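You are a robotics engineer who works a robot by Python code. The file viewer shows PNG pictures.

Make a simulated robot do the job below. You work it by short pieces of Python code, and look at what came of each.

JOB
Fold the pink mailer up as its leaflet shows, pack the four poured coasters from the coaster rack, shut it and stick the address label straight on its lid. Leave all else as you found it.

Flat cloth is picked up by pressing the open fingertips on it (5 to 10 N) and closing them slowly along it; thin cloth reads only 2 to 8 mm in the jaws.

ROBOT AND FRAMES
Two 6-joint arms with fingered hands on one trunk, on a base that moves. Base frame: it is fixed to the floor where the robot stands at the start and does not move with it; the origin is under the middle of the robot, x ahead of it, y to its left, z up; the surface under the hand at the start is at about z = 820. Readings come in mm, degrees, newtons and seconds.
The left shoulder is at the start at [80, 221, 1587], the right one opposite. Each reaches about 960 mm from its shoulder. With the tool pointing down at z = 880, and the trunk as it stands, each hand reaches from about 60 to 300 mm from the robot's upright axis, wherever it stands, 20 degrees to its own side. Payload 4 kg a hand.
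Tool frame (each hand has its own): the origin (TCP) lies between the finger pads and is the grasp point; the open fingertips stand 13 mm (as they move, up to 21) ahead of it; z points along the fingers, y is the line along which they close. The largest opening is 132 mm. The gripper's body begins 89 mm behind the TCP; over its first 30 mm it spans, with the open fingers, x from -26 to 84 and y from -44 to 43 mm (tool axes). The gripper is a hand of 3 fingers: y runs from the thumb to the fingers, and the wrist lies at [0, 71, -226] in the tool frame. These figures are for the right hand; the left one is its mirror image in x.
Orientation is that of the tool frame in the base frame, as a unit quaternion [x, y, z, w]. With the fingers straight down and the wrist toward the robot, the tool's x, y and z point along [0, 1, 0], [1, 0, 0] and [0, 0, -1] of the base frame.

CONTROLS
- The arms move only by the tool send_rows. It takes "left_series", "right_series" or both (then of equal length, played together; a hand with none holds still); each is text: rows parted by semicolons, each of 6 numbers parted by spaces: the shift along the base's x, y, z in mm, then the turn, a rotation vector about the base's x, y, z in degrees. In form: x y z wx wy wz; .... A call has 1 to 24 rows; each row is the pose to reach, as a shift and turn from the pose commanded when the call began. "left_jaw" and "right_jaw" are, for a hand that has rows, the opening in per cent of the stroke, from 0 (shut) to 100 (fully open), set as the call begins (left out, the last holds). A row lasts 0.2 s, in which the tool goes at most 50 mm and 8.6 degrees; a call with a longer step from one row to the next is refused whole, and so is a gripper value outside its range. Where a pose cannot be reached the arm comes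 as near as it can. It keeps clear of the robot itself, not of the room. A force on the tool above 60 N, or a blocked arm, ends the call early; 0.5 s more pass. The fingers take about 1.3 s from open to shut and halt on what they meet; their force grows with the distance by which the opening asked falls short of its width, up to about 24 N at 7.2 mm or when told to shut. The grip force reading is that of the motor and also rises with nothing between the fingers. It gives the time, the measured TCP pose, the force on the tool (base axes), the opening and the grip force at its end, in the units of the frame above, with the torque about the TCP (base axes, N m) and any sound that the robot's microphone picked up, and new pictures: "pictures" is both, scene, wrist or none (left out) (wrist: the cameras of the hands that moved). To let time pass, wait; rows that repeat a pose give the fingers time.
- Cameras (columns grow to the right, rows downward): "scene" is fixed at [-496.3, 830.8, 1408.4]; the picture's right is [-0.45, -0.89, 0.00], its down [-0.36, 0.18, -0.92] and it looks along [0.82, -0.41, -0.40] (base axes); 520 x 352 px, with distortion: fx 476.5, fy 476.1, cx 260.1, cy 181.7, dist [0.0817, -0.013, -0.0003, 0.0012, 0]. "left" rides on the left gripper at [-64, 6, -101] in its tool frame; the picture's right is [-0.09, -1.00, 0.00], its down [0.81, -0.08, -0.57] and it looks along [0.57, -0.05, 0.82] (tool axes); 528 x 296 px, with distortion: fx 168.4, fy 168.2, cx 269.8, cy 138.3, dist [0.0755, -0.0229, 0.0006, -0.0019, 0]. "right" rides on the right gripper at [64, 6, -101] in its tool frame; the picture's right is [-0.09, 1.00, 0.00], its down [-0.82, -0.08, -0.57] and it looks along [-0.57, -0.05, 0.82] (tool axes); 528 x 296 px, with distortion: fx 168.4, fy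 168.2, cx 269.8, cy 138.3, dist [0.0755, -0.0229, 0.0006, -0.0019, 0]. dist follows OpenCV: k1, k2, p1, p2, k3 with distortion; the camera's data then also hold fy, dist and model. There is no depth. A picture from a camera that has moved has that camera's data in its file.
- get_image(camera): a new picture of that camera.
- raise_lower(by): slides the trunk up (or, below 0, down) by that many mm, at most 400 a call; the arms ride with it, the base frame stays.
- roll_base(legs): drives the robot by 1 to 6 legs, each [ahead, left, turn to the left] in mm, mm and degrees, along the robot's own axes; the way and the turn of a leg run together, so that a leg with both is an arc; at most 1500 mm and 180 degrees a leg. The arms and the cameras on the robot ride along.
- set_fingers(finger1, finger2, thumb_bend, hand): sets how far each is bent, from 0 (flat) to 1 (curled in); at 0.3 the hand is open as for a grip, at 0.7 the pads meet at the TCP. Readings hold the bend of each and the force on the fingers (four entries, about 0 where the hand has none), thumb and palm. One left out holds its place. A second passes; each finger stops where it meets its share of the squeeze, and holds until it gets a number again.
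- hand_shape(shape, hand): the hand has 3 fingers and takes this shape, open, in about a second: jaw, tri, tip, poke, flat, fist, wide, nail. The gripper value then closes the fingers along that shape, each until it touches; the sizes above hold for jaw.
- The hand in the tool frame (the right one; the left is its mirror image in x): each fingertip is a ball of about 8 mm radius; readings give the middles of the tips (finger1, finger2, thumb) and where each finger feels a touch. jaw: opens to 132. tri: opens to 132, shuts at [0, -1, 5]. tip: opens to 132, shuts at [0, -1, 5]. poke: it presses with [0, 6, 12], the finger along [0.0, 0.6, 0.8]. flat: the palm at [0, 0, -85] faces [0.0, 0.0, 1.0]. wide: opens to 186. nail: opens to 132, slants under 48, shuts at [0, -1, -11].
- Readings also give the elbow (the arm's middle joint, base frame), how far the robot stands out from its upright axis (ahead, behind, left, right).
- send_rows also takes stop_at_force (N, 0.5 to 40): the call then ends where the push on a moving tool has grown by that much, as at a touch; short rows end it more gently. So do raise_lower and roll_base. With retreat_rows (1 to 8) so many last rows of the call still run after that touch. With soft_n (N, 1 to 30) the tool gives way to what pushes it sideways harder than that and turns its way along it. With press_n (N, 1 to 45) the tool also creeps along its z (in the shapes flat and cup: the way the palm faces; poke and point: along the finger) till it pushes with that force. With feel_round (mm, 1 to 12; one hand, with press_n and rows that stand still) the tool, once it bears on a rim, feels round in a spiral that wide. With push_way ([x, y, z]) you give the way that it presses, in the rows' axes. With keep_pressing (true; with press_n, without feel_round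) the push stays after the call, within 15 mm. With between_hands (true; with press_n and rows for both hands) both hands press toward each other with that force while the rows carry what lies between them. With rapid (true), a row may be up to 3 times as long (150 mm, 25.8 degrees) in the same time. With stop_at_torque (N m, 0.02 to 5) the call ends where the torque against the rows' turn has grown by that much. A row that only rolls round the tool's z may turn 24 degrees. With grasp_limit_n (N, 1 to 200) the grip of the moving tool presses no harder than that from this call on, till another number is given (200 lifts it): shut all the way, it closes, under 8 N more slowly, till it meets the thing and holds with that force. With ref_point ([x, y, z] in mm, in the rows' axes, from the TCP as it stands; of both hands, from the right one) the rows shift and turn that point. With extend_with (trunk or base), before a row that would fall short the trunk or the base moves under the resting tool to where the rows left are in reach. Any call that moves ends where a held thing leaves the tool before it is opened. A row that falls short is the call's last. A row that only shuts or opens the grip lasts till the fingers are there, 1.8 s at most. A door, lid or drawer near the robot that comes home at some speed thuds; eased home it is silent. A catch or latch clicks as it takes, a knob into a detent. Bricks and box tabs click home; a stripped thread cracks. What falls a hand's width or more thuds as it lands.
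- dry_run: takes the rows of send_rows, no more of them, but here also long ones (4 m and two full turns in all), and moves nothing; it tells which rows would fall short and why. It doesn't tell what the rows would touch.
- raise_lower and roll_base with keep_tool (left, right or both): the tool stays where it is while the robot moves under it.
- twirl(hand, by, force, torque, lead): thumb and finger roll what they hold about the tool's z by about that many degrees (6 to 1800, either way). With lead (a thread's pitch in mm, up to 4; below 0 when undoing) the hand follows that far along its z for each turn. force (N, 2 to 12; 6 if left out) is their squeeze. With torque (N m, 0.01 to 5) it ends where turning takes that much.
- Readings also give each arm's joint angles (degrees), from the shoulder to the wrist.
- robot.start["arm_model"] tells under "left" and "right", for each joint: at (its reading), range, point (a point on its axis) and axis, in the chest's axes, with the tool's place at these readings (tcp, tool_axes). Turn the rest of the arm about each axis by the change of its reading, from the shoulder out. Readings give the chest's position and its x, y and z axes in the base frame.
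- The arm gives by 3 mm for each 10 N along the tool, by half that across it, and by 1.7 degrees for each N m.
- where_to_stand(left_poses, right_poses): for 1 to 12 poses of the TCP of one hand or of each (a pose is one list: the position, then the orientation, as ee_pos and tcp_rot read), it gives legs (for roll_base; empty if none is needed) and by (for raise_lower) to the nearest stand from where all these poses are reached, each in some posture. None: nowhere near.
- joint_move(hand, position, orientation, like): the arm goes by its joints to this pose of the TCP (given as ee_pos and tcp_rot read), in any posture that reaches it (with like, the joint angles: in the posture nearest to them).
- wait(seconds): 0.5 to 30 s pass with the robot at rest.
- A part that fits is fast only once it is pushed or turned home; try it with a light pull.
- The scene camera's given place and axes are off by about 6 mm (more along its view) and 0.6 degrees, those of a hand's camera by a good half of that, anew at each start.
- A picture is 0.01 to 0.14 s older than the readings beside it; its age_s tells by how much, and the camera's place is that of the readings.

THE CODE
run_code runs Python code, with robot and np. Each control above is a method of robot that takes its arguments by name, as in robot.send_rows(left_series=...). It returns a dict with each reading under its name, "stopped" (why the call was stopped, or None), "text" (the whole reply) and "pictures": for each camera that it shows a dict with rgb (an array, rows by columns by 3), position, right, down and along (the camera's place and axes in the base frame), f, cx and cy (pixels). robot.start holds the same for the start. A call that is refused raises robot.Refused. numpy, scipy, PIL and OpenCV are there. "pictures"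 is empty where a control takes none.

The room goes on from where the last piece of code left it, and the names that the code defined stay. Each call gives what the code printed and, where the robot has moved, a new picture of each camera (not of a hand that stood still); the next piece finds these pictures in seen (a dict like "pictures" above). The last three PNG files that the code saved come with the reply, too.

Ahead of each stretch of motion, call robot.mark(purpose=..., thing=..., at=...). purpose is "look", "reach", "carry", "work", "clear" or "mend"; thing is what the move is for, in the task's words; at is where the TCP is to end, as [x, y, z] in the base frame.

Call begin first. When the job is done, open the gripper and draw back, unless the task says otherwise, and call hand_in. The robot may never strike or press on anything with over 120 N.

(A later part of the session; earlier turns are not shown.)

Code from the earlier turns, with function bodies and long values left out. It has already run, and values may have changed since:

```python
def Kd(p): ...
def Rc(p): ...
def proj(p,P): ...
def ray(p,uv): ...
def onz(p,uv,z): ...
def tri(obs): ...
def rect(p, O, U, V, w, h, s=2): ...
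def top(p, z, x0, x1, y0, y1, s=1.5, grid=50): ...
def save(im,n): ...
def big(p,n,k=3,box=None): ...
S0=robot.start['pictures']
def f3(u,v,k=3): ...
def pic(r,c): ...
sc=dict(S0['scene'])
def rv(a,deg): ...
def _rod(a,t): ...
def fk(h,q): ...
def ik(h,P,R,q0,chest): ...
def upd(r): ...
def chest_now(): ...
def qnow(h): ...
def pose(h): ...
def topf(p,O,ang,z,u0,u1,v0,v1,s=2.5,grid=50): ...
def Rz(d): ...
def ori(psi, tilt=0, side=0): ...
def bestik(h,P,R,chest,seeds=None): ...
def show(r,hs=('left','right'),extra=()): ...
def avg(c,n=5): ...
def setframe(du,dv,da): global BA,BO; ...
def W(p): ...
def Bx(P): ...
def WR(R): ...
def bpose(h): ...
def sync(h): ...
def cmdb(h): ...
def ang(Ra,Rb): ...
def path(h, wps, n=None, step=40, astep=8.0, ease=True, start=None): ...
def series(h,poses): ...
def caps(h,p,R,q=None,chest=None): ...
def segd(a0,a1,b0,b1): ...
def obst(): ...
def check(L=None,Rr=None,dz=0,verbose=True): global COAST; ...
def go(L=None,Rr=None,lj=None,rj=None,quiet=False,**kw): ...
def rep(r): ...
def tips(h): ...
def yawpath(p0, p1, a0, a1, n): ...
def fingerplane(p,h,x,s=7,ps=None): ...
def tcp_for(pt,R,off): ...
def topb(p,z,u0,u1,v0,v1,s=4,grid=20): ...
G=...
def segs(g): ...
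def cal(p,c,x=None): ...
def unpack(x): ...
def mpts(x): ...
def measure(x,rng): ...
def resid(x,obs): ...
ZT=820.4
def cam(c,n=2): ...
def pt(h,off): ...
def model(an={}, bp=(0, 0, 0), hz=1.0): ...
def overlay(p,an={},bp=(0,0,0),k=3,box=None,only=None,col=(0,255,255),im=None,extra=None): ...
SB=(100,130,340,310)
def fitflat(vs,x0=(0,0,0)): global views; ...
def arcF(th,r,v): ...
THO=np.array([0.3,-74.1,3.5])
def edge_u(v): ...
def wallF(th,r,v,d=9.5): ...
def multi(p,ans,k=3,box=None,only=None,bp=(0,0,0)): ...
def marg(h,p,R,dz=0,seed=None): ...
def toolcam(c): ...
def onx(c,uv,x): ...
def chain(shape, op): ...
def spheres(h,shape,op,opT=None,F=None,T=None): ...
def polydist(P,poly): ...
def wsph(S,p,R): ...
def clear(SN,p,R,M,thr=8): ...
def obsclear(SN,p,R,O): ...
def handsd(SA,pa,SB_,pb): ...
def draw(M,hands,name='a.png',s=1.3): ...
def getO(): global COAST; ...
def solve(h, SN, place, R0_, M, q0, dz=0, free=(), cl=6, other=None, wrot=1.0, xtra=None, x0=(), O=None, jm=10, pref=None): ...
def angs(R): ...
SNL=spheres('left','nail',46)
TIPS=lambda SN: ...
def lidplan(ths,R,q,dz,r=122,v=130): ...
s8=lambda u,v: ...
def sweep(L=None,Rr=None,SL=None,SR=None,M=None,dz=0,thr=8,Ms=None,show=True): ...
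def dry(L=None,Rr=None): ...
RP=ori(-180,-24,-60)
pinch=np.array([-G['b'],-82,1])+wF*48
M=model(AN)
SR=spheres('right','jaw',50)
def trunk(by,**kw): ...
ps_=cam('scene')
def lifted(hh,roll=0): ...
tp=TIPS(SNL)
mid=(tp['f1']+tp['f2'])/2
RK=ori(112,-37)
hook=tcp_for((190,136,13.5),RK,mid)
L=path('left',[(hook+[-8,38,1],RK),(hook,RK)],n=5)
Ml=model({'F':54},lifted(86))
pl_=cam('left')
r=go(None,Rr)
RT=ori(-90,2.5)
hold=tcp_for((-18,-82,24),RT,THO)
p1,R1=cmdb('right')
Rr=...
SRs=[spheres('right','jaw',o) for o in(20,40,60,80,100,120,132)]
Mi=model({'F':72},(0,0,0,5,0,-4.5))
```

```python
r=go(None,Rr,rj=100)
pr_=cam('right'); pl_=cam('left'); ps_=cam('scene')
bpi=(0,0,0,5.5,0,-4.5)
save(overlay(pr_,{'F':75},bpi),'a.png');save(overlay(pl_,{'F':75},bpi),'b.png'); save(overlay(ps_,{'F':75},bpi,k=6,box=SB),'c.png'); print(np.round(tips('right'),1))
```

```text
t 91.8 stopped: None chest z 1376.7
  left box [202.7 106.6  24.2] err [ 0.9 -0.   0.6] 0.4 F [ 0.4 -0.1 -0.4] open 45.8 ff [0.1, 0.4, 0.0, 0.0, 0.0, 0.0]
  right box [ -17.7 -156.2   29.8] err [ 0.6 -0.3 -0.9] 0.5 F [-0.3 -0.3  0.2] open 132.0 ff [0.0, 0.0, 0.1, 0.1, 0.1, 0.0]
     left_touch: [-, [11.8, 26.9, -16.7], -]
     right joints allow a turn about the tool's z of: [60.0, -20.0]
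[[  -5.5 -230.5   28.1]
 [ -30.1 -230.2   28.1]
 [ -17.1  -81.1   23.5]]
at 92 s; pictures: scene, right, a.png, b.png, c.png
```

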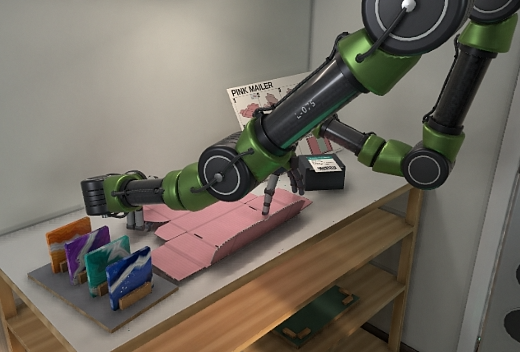

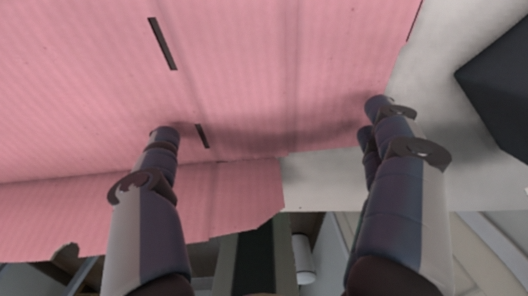

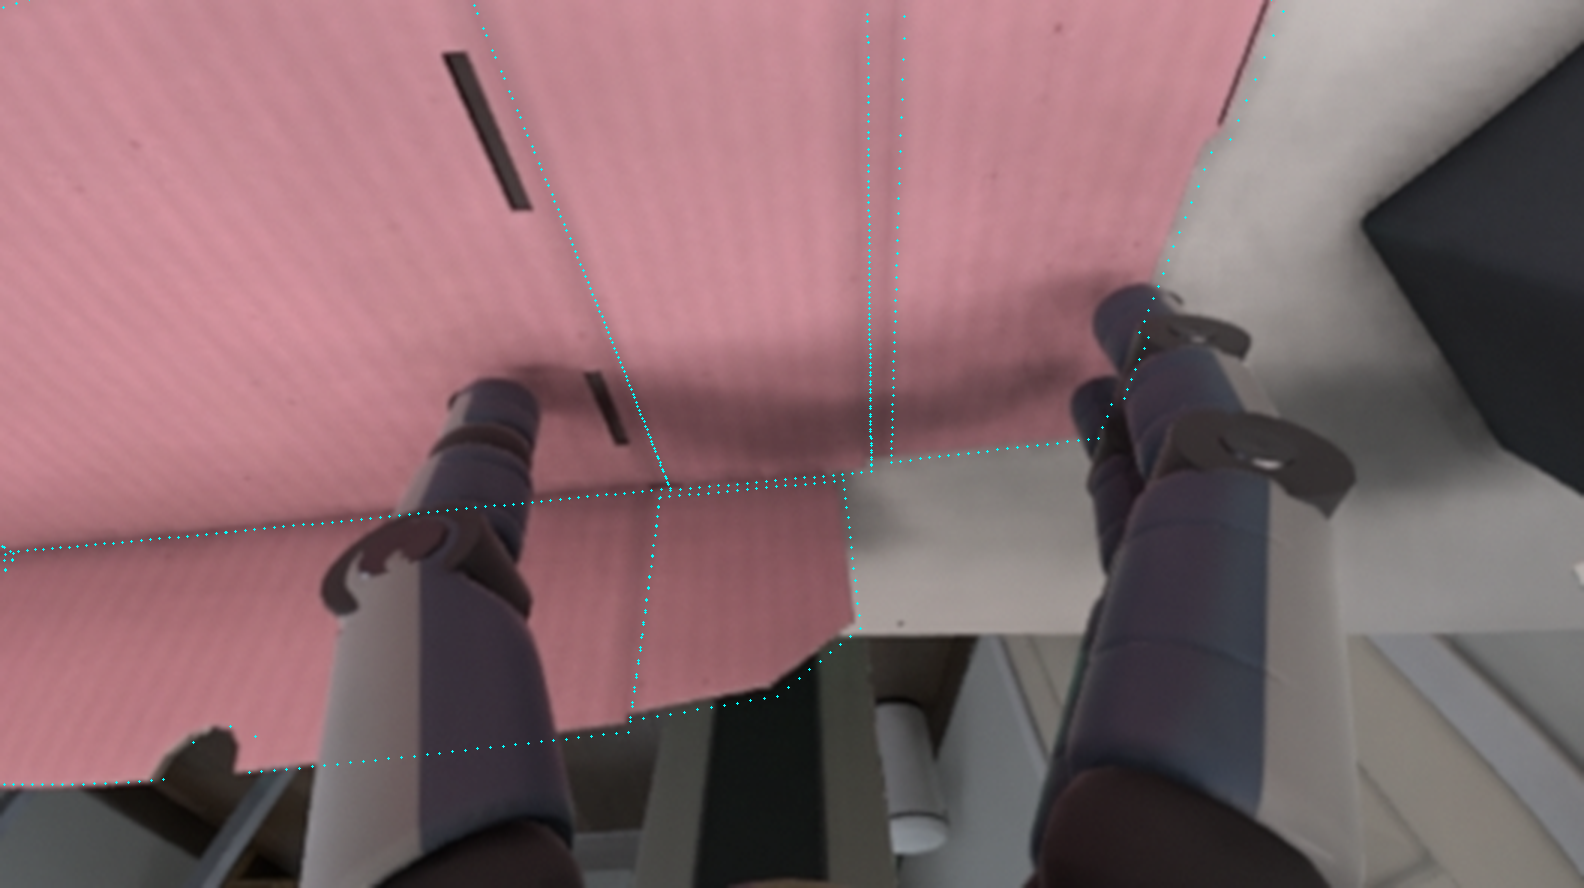

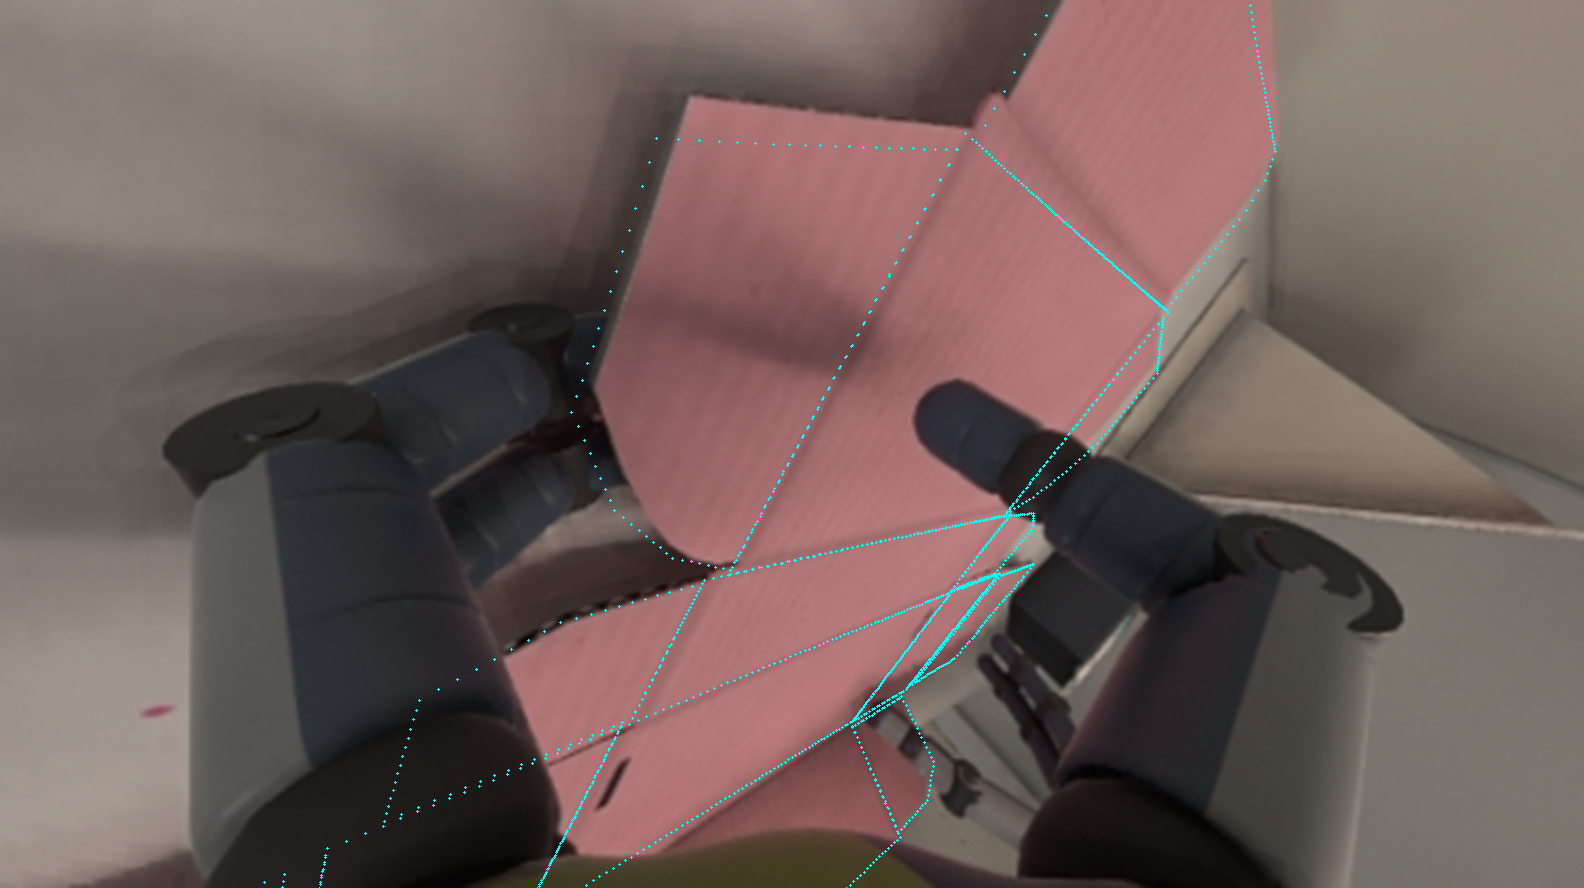

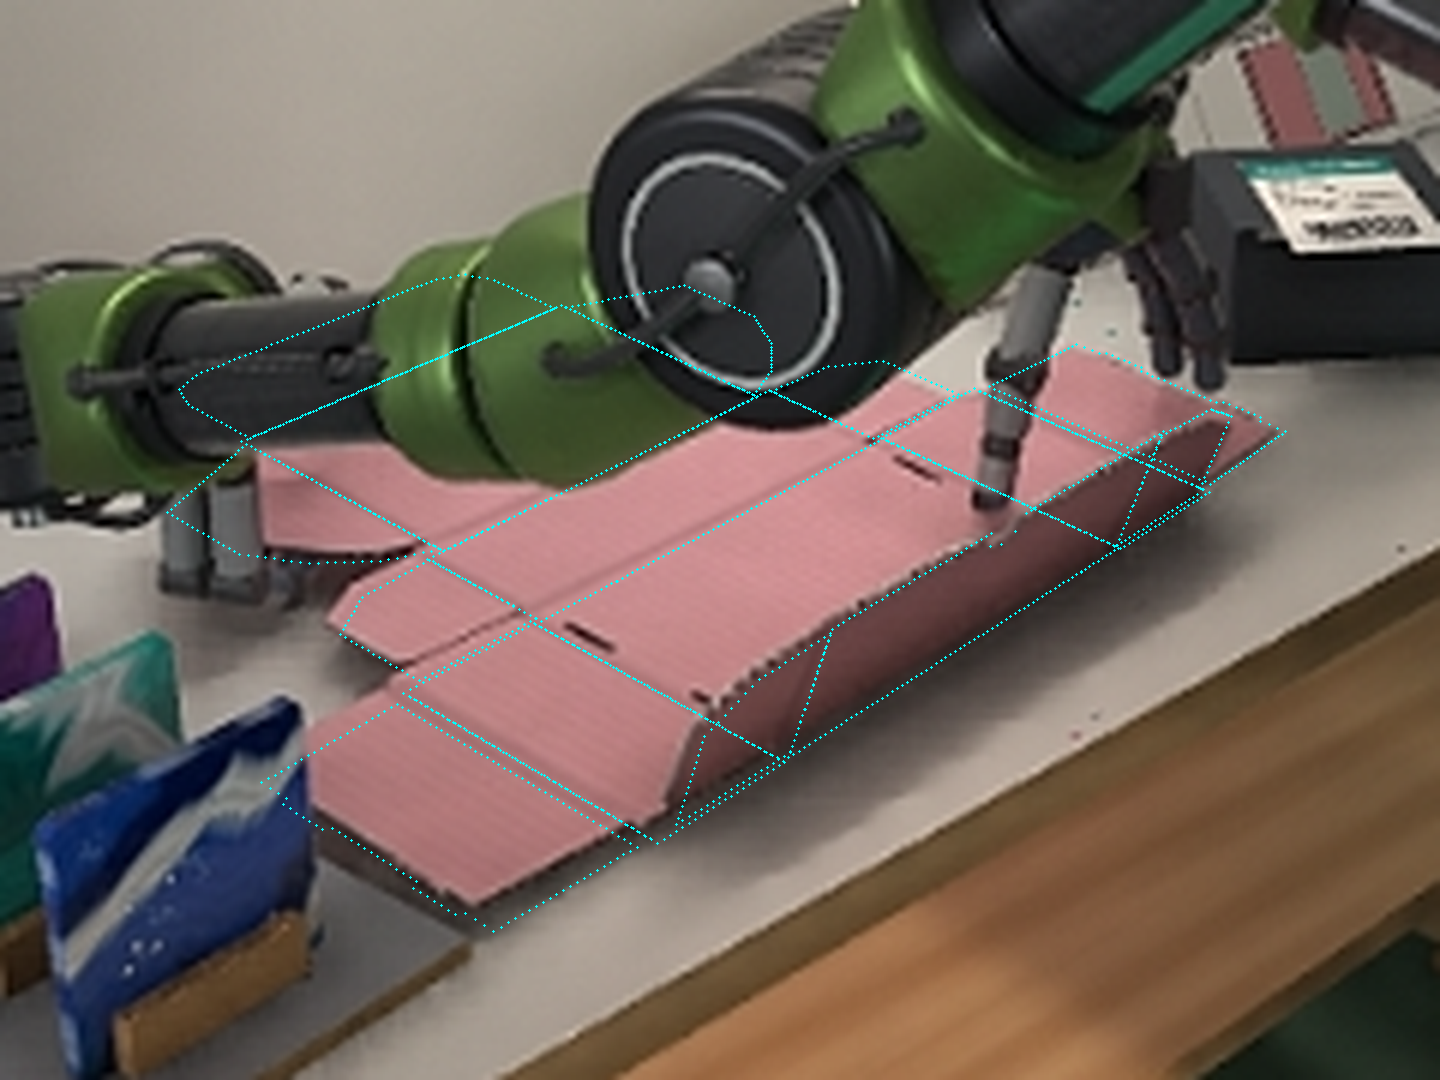

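```python
from scipy.interpolate import PchipInterpolator
SCH=PchipInterpolator([10,30,50,70,90,110,140],[(112,-37,0),(92,-42,-10),(72,-47,-27),(58,-44,-45),(48,-28,-60),(48,-2,-60),(48,9,-62)])
def lidpose(th,r=123,v=136,off=9.5):
    R=ori(*SCH(th)); t=np.radians(th); e=np.array([np.cos(t),0,np.sin(t)]); n=np.array([-np.sin(t),0,np.cos(t)]); Hh=np.array([G['b'],0,1])
    a,b=R@tp['f1'],R@tp['f2']; c=(a+b)/2
    p=Hh+e*r+[0,v,0]-c; return p-n*(max((p+a-Hh)@n,(p+b-Hh)@n)+off),R
ths=[13,19,26,33,40,47,54,61,68,74,80,85,90,95,100,105,110,117,124,131,138]
LP=[lidpose(t) for t in ths]
for t,(p,R) in zip(ths,LP):
    n=np.array([-np.sin(np.radians(t)),0,np.cos(np.radians(t))]); e=np.array([n[2],0,-n[0]]); Hh=np.array([G['b'],0,1])
    print(t,np.round(p),[np.round([(p+R@tp[k]-Hh)@e,(p+R@tp[k])[1],(p+R@tp[k]-Hh)@n]).astype(int).tolist() for k in tp])
print([round(ang(a[1],b[1]),1) for a,b in zip(LP,LP[1:])])
SRo=spheres('right','jaw',132)
res=sweep(LP,None,SNL,SRo,Ms=[model({'F':76,'B':t}) for t in ths],thr=4); dry(LP)
```

```text
13 [200. 106.  28.] [[134, 140, -14], [112, 132, -10], [148, 89, 23]]
19 [195. 106.  40.] [[134, 139, -16], [112, 133, -10], [147, 89, 22]]
26 [188. 105.  55.] [[134, 138, -18], [112, 134, -9], [146, 89, 22]]
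33 [179. 106.  69.] [[134, 137, -19], [112, 135, -10], [146, 90, 23]]
40 [170. 106.  83.] [[134, 137, -21], [112, 135, -9], [147, 92, 24]]
47 [159. 107.  96.] [[133, 137, -22], [113, 135, -9], [149, 95, 25]]
54 [147. 108. 107.] [[133, 136, -23], [113, 136, -10], [152, 96, 24]]
61 [134. 108. 117.] [[133, 136, -24], [113, 136, -10], [154, 97, 23]]
68 [121. 108. 125.] [[132, 136, -24], [114, 136, -9], [156, 98, 22]]
74 [108. 108. 130.] [[132, 137, -25], [114, 135, -10], [157, 98, 21]]
80 [ 94. 108. 133.] [[132, 136, -25], [114, 136, -10], [156, 98, 21]]
85 [ 82. 108. 134.] [[132, 136, -25], [114, 136, -9], [155, 97, 21]]
90 [ 71. 107. 134.] [[132, 136, -25], [114, 136, -9], [153, 95, 21]]
95 [ 59. 106. 132.] [[132, 135, -25], [114, 137, -10], [150, 93, 20]]
100 [ 48. 106. 127.] [[132, 134, -25], [114, 138, -10], [146, 91, 21]]
105 [ 37. 106. 123.] [[132, 133, -25], [114, 139, -10], [142, 90, 22]]
110 [ 27. 106. 118.] [[131, 132, -25], [115, 140, -10], [140, 90, 22]]
117 [ 13. 106. 112.] [[130, 132, -26], [116, 140, -10], [141, 89, 21]]
124 [ -0. 107. 105.] [[130, 131, -27], [116, 141, -9], [143, 90, 20]]
131 [-13. 107.  97.] [[129, 131, -28], [117, 141, -9], [145, 90, 19]]
138 [-25. 107.  88.] [[128, 131, -29], [118, 141, -9], [148, 90, 16]]
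[np.float64(5.0), np.float64(5.7), np.float64(5.6), np.float64(5.8), np.float64(5.3), np.float64(4.5), np.float64(4.6), np.float64(4.6), np.float64(4.4), np.float64(6.4), np.float64(5.7), np.float64(5.2), np.float64(6.3), np.float64(7.7), np.float64(7.2), np.float64(4.8), np.float64(4.0), np.float64(3.4), np.float64(2.5), np.float64(1.4)]
21 rows {'l f2tip-Wl': (0.1, 0), 'l f23-Wl': (-0.6, 0), 'l f22-Wl': (-0.3, 0), 'l f12-Wl': (2.5, 0), 'l wrist-coast': (8.9, 0), 'l J6': (4.4, 13)}
  end q {'left': [17, -7, 108, 65, -107, 15], 'right': [-5, 5, 104, 38, -99, 108]}
dry: ['every row is in reach']
at 92 s; pictures: scene
```

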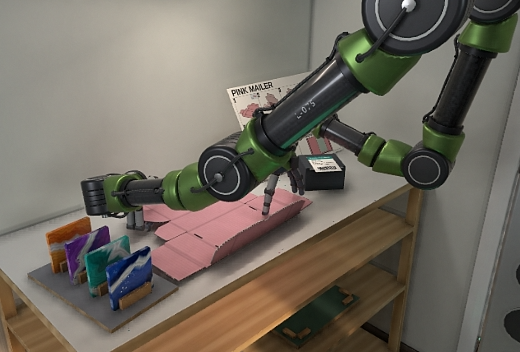

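```python
rr=lambda t: float(np.interp(t,[13,47],[123,131]))
LP=[lidpose(t,rr(t),135) for t in ths]
Rr=[(tcp_for((-18,-82,z),RT,THO),RT) for z in(17,11,6,2.5)]
L=[cmdb('left')]*3+LP[:9]
robot.mark(purpose='work',thing='back wall of the pink mailer',at=list(W(L[-1][0])))
r=go(L,Rr); print(np.round(tips('left'),1))
raw={c:avg(c,2) for c in('scene','left','right')}
pr_,ps_,pl_=[cal(raw[c],c) for c in('right','scene','left')]
AN={'F':76,'B':62,'L':6}
save(overlay(pr_,AN),'a.png');save(overlay(pl_,AN),'b.png'); save(overlay(ps_,AN,k=5,box=(80,90,360,310)),'c.png')
```

```text
t 94.7 stopped: None chest z 1377.5
  left box [124.3 107.3 133.8] err [0.7 0.2 1.4] 0.3 F [ 1.1  0.3 -2.9] open 45.8 ff [0.0, 2.4, 0.0, 0.1, 0.1, 0.0]
  right box [ -15.6 -155.4   14.7] err [2.7 0.5 5.5] 1.9 F [-3.2 -0.4 11. ] open 131.7 ff [0.3, 0.2, 0.1, 0.1, 10.8, 0.1]
     left_touch: [-, [15.1, 26.4, -14.3], -]
     right_touch: [[12.9, 74.0, 12.2], -, [-0.6, -76.2, 10.5]]
     left joints allow a turn about the tool's z of: [10.0, -100.0]
     right joints allow a turn about the tool's z of: [60.0, -30.0]
[[142.7 135.5 123.1]
 [120.6 134.2 113. ]
 [108.9  97.3 162.3]]
at 95 s; pictures: scene, right, left, a.png, b.png, c.png
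```

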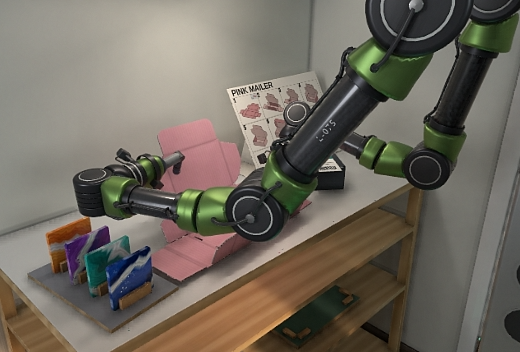

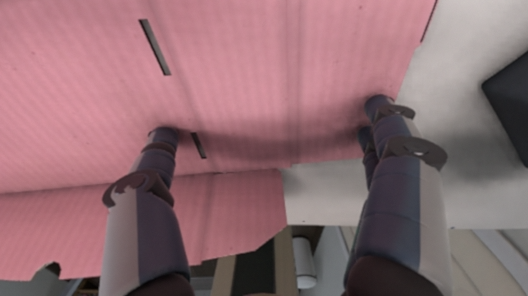

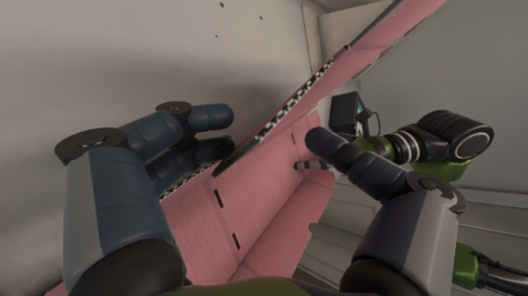

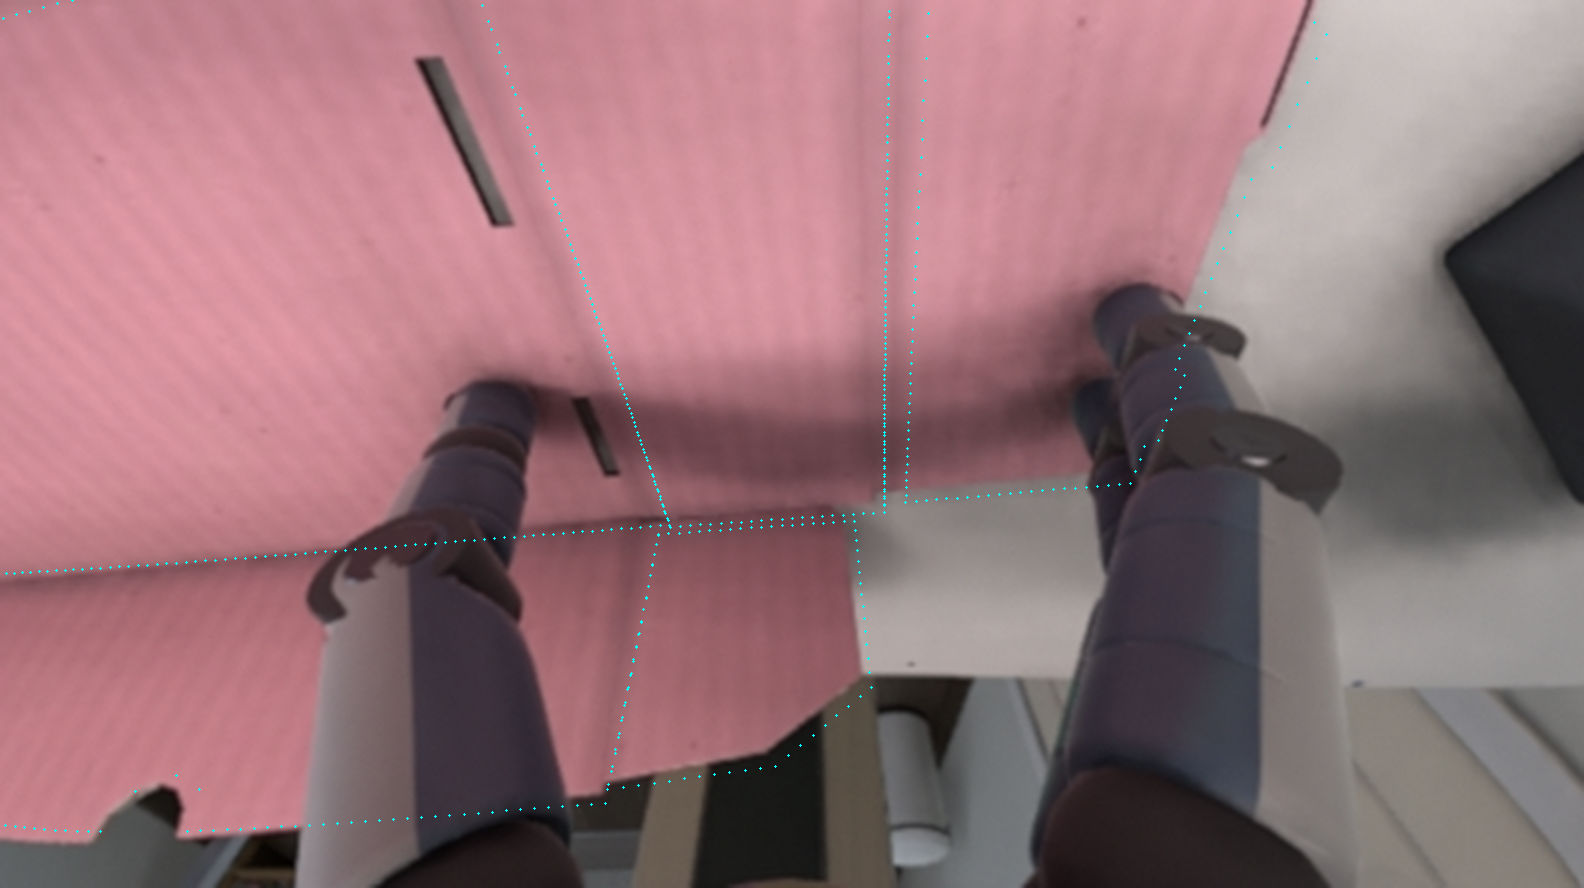

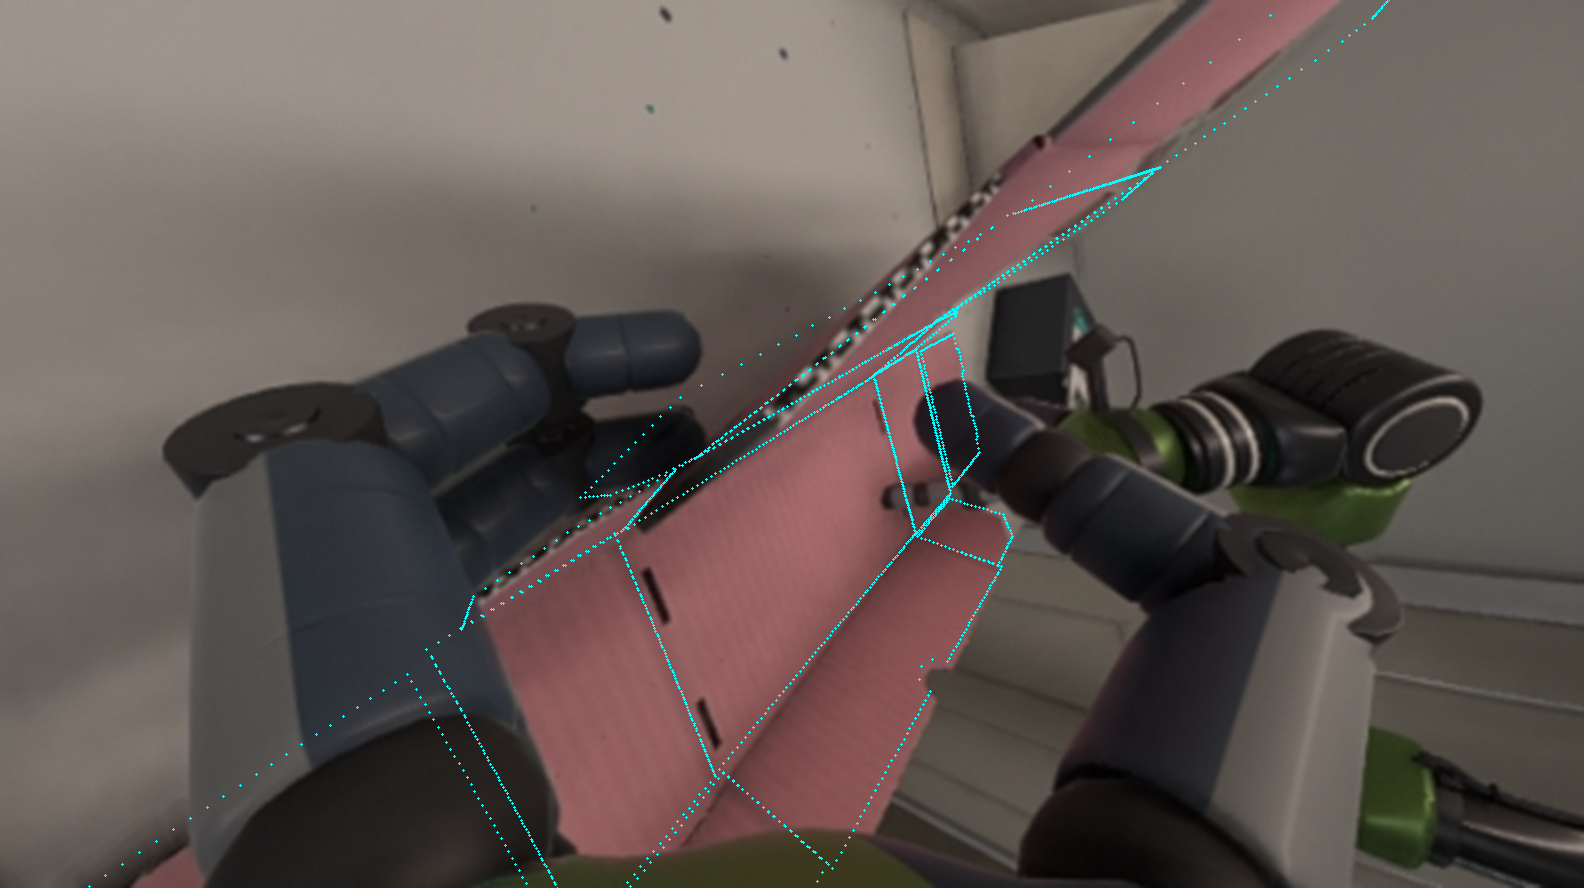

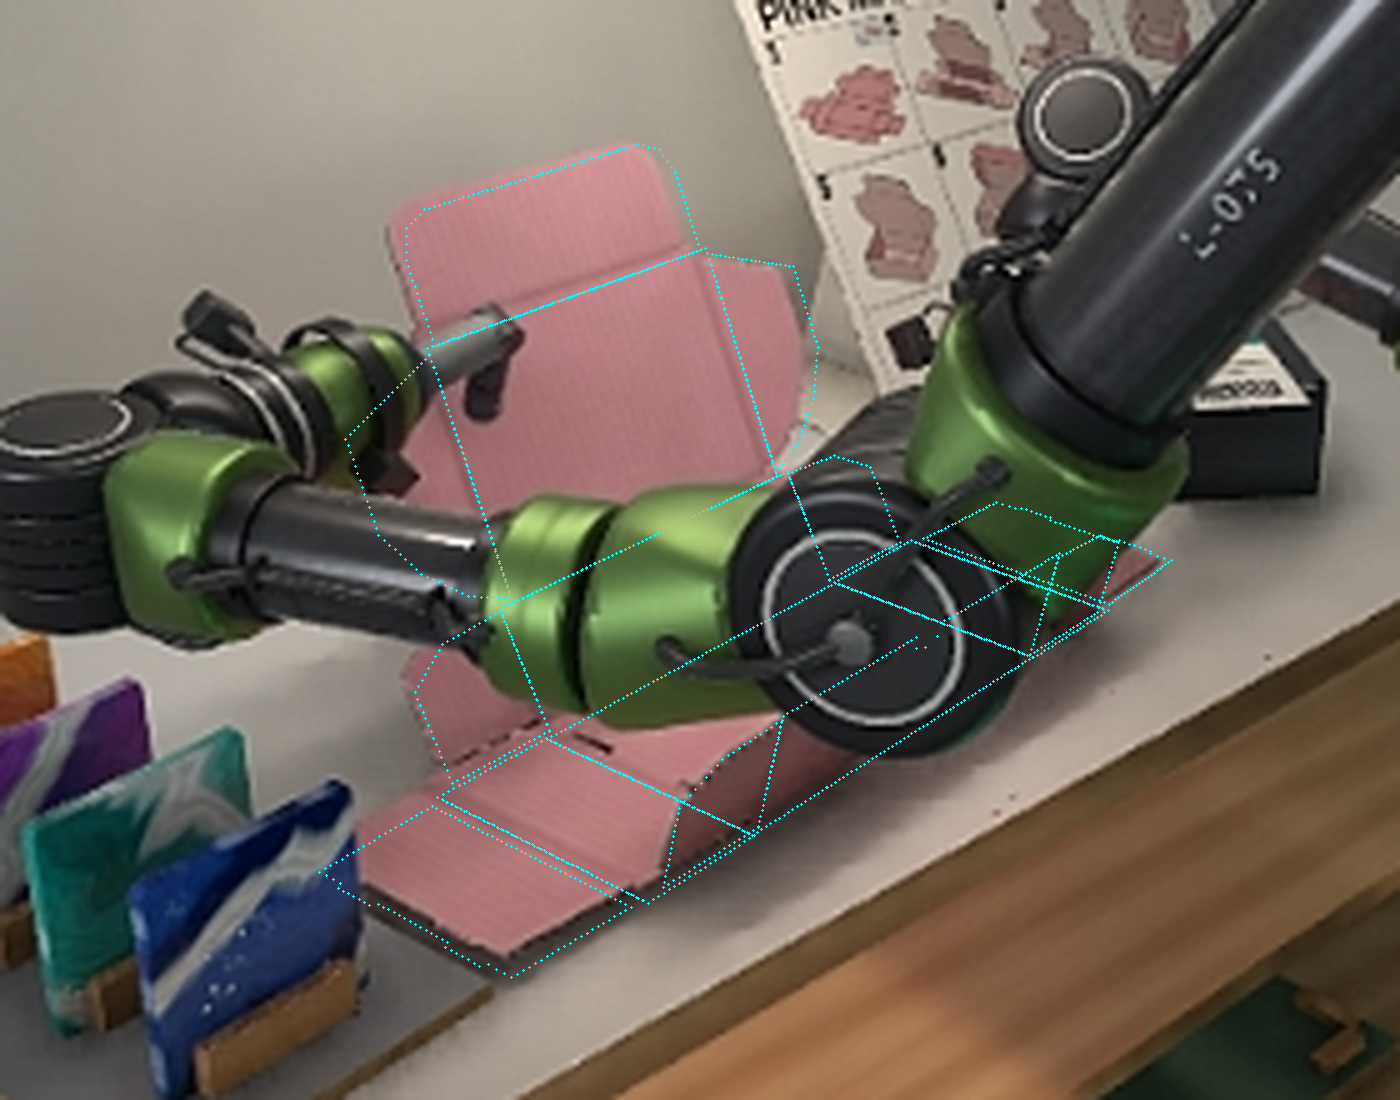

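```python
setframe(2,3.5,0.3)
FO=np.array([0,73.5,5.2])
pr,Rr_=cmdb('right'); fp=pr+Rr_@FO; print(fp)
th2=[74,80,85,88,91,94,97,100,103]; r2=[129,127,126,126,126,126,126,126,126]
L=[lidpose(t,q,133) for t,q in zip(th2,r2)]
Rr=[(tcp_for((fp[0],fp[1],z),ori(-90,t),FO),ori(-90,t)) for t,z in[(1,4),(0,3),(-4,3),(-10,3),(-16,3.5),(-22,4),(-28,4.5),(-34,5),(-40,5)]]
res=sweep(L,Rr,SNL,SRo,Ms=[model({'F':76,'B':t-3,'L':5}) for t in th2],thr=8)
ok=dry(L,Rr)
bad=[k for k,v in res.items() if ('coast' in k or 'leaf' in k or 'disp' in k or 'hands' in k) and v[0]<12]; print(bad)
if ok and not bad:
    r=go(L,Rr)
    r=upd(robot.set_fingers(thumb_bend=0.8,hand='right')); rep(r); print(r['right_fingertips'])
    raw={c:avg(c,2) for c in('scene','left','right')}
    pr_,ps_,pl_=[cal(raw[c],c) for c in('right','scene','left')]
    AN={'F':76,'B':97,'L':5}
    SB2=(80,90,360,310)
    save(overlay(pr_,AN),'a.png');save(overlay(pl_,AN),'b.png'); save(overlay(ps_,AN,k=5,box=SB2),'c.png')
```

```text
[ -21.5198776  -232.92418603    7.2398396 ]
9 rows {'l J6': (5.0, 6), 'l f2tip-Wl': (-1.7, 2), 'l f23-Wl': (-0.7, 1), 'l f22-Wl': (0.9, 0), 'r thtip-base': (-7.8, 0), 'r th3-base': (-2.2, 0), 'r f1tip-Ir': (-7.3, 3), 'r f23-Ir': (0.3, 1), 'r f2tip-Ir': (-7.3, 3), 'r f13-Ir': (0.3, 1), 'r f23-table': (2.7, 1), 'r thtip-table': (-5.4, 0), 'r f13-table': (2.7, 1), 'r f2tip-table': (-4.9, 3), 'r f1tip-table': (-4.9, 3), 'r th3-table': (0.2, 0), 'r f22-disp': (28.9, 4), 'r J6': (10.3, 8), 'r f21-disp': (0.0, 8)}
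  end q {'left': [15, 7, 95, 77, -110, 35], 'right': [18, 5, 91, 81, -105, 93]}
dry: ['every row is in reach']
['r f21-disp']
at 95 s; pictures: scene
```

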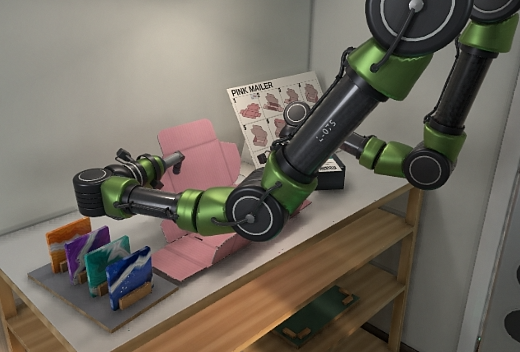

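```python
print('bottom corner',Bx(onz(pr_,[f3(1446,260)],ZT)[0]))
s0=cal(sc,'scene'); r0_=cal(S0['right'],'right')
DP={}
for nm,a,b in [('lab_tl',(918,471),(947,133)),('lab_tr',(996,467),(922,322)),('lab_bl',(945,516),(700,58)),('lab_br',(1025,512),(681,263)),('box_far_l',(893,465),(1080,100)),('box_far_r',(1008,461),(952,367)),('box_near_l',(915,511),(805,14)),('box_near_r',(1037,503),(748,318))]:
    X,e=tri([(s0,f3(*a)),(r0_,f3(*b))]); DP[nm]=X; print(nm,np.round(X,1),np.round(Bx(X),1),e)
save(top(r0_,900,480,700,-40,180,5,20),'a.png')
big(sc,'b.png',12,(285,140,360,200))
```

```text
bottom corner [  -2.9037974  -302.66457554    0.        ]
lab_tl [621.4  99.6 903.9] [  29.1 -352.9   83.5] [array([1.2, 0.1]), array([ 2.2, -3.6])]
lab_tr [614.5  16.6 896.3] [ -11.6 -425.6   75.9] [array([-0.6,  0.2]), array([-0.6,  1.2])]
lab_bl [532.9 127.2 893.8] [ -40.  -291.1   73.4] [array([ 0.6, -0. ]), array([ 0.6, -1.8])]
lab_br [507.6  55.4 894.2] [ -92.7 -345.9   73.8] [array([ 0.1, -0. ]), array([ 0.1, -0.3])]
box_far_l [670.  101.7 894.1] [  74.2 -371.2   73.7] [array([0.4, 0.1]), array([ 1. , -1.2])]
box_far_r [631.8 -11.3 892.4] [  -7.5 -458.2   72. ] [array([-0.5,  0.2]), array([-0.4,  0.9])]
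box_near_l [571.2 136.2 886.1] [  -1.4 -298.8   65.7] [array([0.5, 0. ]), array([ 0.7, -1.7])]
box_near_r [531.7  24.  888.7] [ -83.9 -384.5   68.3] [array([-0.1,  0. ]), array([-0.1,  0.2])]
at 95 s; pictures: a.png, b.png
```

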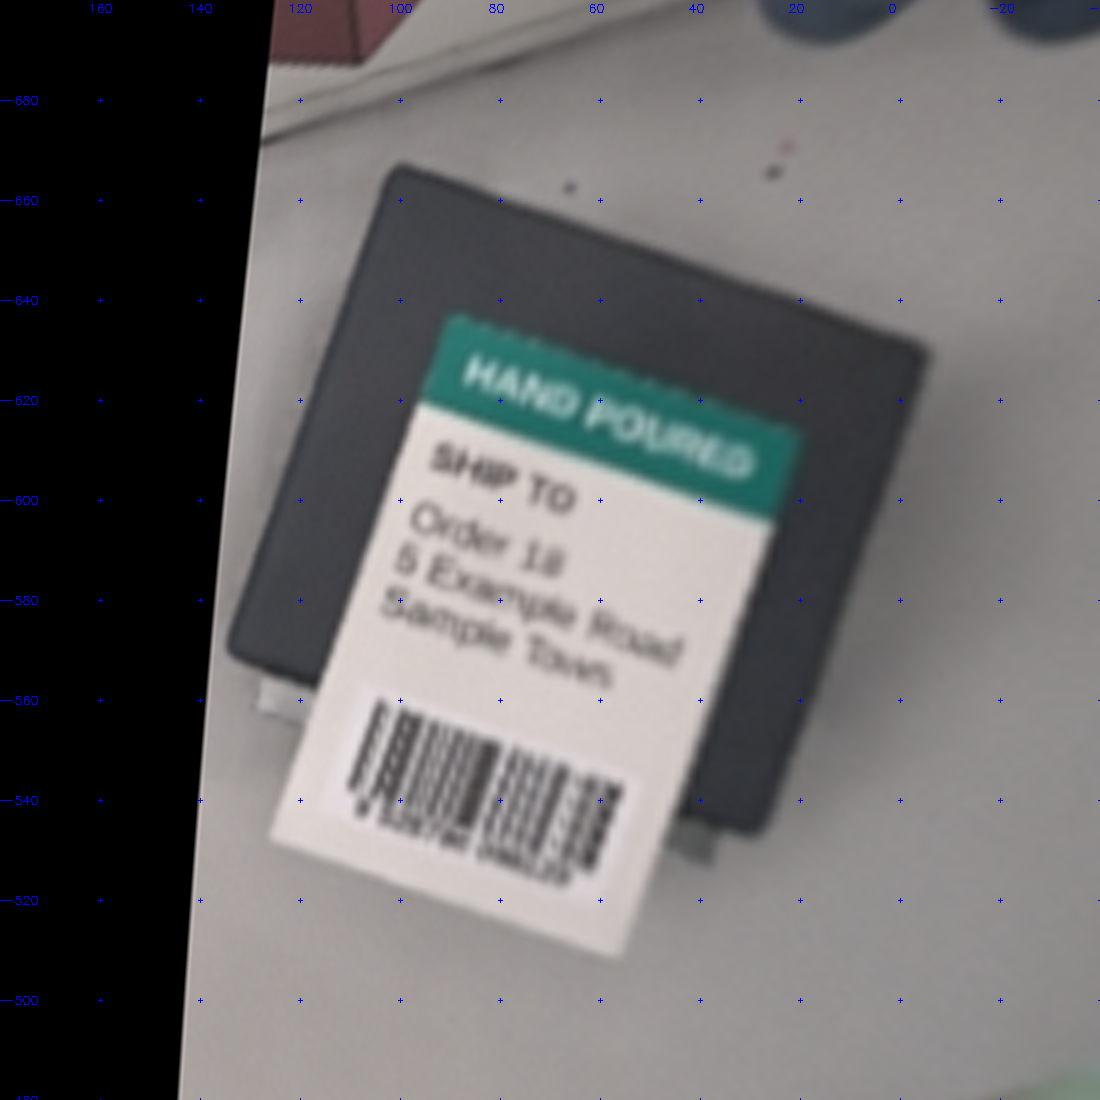

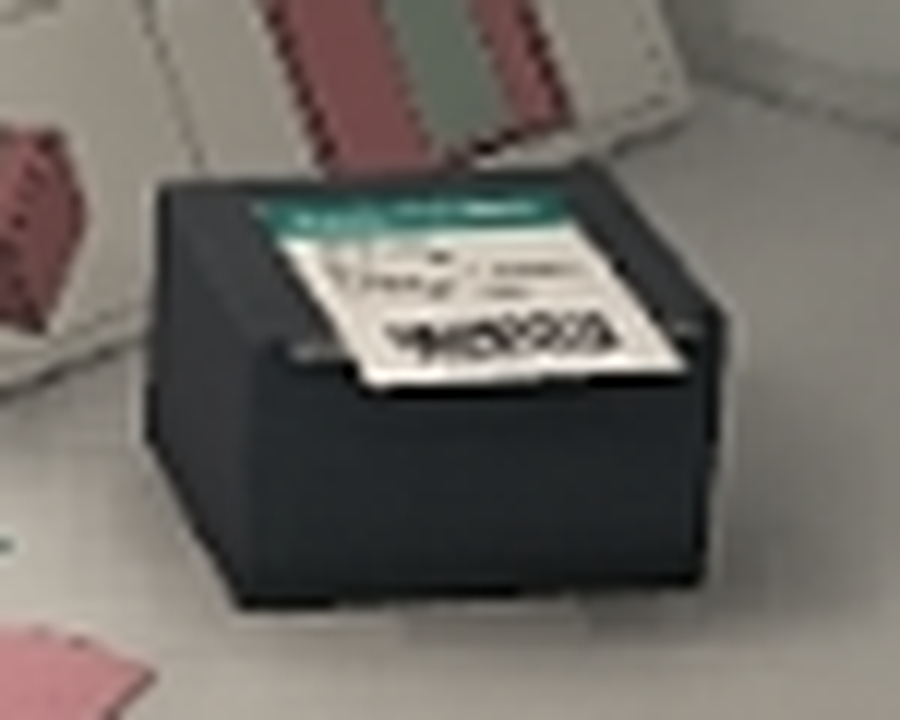

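```python
def quad(a,b,c,n1,n2): return [a+(b-a)*s+(c-a)*t for s in np.linspace(0,1,n1) for t in np.linspace(0,1,n2)]
dz_=lambda P,z: np.array([P[0],P[1],ZT+z])
DISP_W=sum([quad(dz_(DP['box_near_l'],z),dz_(DP['box_near_r'],z),dz_(DP['box_far_l'],z),9,8) for z in(20,45,73)],[])+quad(dz_(DP['lab_bl'],75),dz_(DP['lab_br'],75),dz_(DP['lab_tl'],75),7,9)
_obst=obst
def obst():
    O=_obst(); O['disp']=np.array([Bx(q) for q in DISP_W]); return O
def safe(res,lim=12):
    bad={k:v for k,v in res.items() if (any(s in k for s in('coast','leaf','disp','hands')) and v[0]<lim) or 'unreached' in k or 'elbow' in k}
    if bad: print('UNSAFE',bad)
    return not bad
res=sweep(L,Rr,SNL,SRo,Ms=[model({'F':76,'B':t-3,'L':5}) for t in th2],thr=-20)
if safe(res):
    r=go(L,Rr)
    r=upd(robot.set_fingers(thumb_bend=0.8,hand='right')); rep(r); print(r['right_fingertips'])
    raw={c:avg(c,2) for c in('scene','left','right')}
    pr_,ps_,pl_=[cal(raw[c],c) for c in('right','scene','left')]
    AN={'F':76,'B':97,'L':5}
    SB2=(80,90,360,310)
    save(overlay(pr_,AN),'a.png');save(overlay(pl_,AN),'b.png'); save(overlay(ps_,AN,k=5,box=SB2),'c.png')
```

```text
9 rows {'l J6': (5.0, 6), 'r J6': (10.3, 8), 'r f21-disp': (21.5, 8)}
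  end q {'left': [15, 7, 95, 77, -110, 35], 'right': [18, 5, 91, 81, -105, 93]}
t 97.1 stopped: None chest z 1377.6
  left box [ 40.  102.6 127.5] err [-0.9 -0.3  0.1] 0.5 F [0.8 1.2 0.1] open 45.6 ff [1.0, 0.0, 0.0, 0.0, 0.0, 0.0]
  right box [ -21.2 -181.5   61.3] err [ 0.3 -1.6  5.1] 1.6 F [-2.9 -3.2 12.9] open 131.3 ff [13.2, 0.1, 0.0, 0.0, 0.0, 0.0]
     left_touch: [[-13.8, 26.8, -13.8], -, -]
     right_touch: [[10.9, 79.6, 11.6], -, -]
     left joints allow a turn about the tool's z of: [20.0, -130.0]
     right joints allow a turn about the tool's z of: [80.0, -10.0]
t 98.6 stopped: None chest z 1377.6
  left box [ 40.2 102.7 127.6] err [-0.7 -0.2  0.2] 0.6 F [0.9 0.9 0.1] open 45.4 ff [1.2, 0.0, 0.1, 0.0, 0.0, 0.0]
  right box [ -21.4 -181.3   61.8] err [ 0.1 -1.3  5.6] 1.3 F [-1.4 -2.9 12.7] open 84.3 ff [13.6, 0.1, 0.0, 0.0, 0.0, 0.0]
     left_mean force: [0.22, 0.85, -0.34]
     left_touch: [[-14.5, 25.1, -13.7], -, -]
     right_mean force: [-1.06, -3.93, 13.68]
     right_touch: [[9.8, 80.8, 11.5], -, -]
[[12.4, 74.6, 6.2], [-12.1, 72.4, 6.2], [-0.5, -25.0, 8.7]]
at 99 s; pictures: scene, right, left, a.png, b.png, c.png
```

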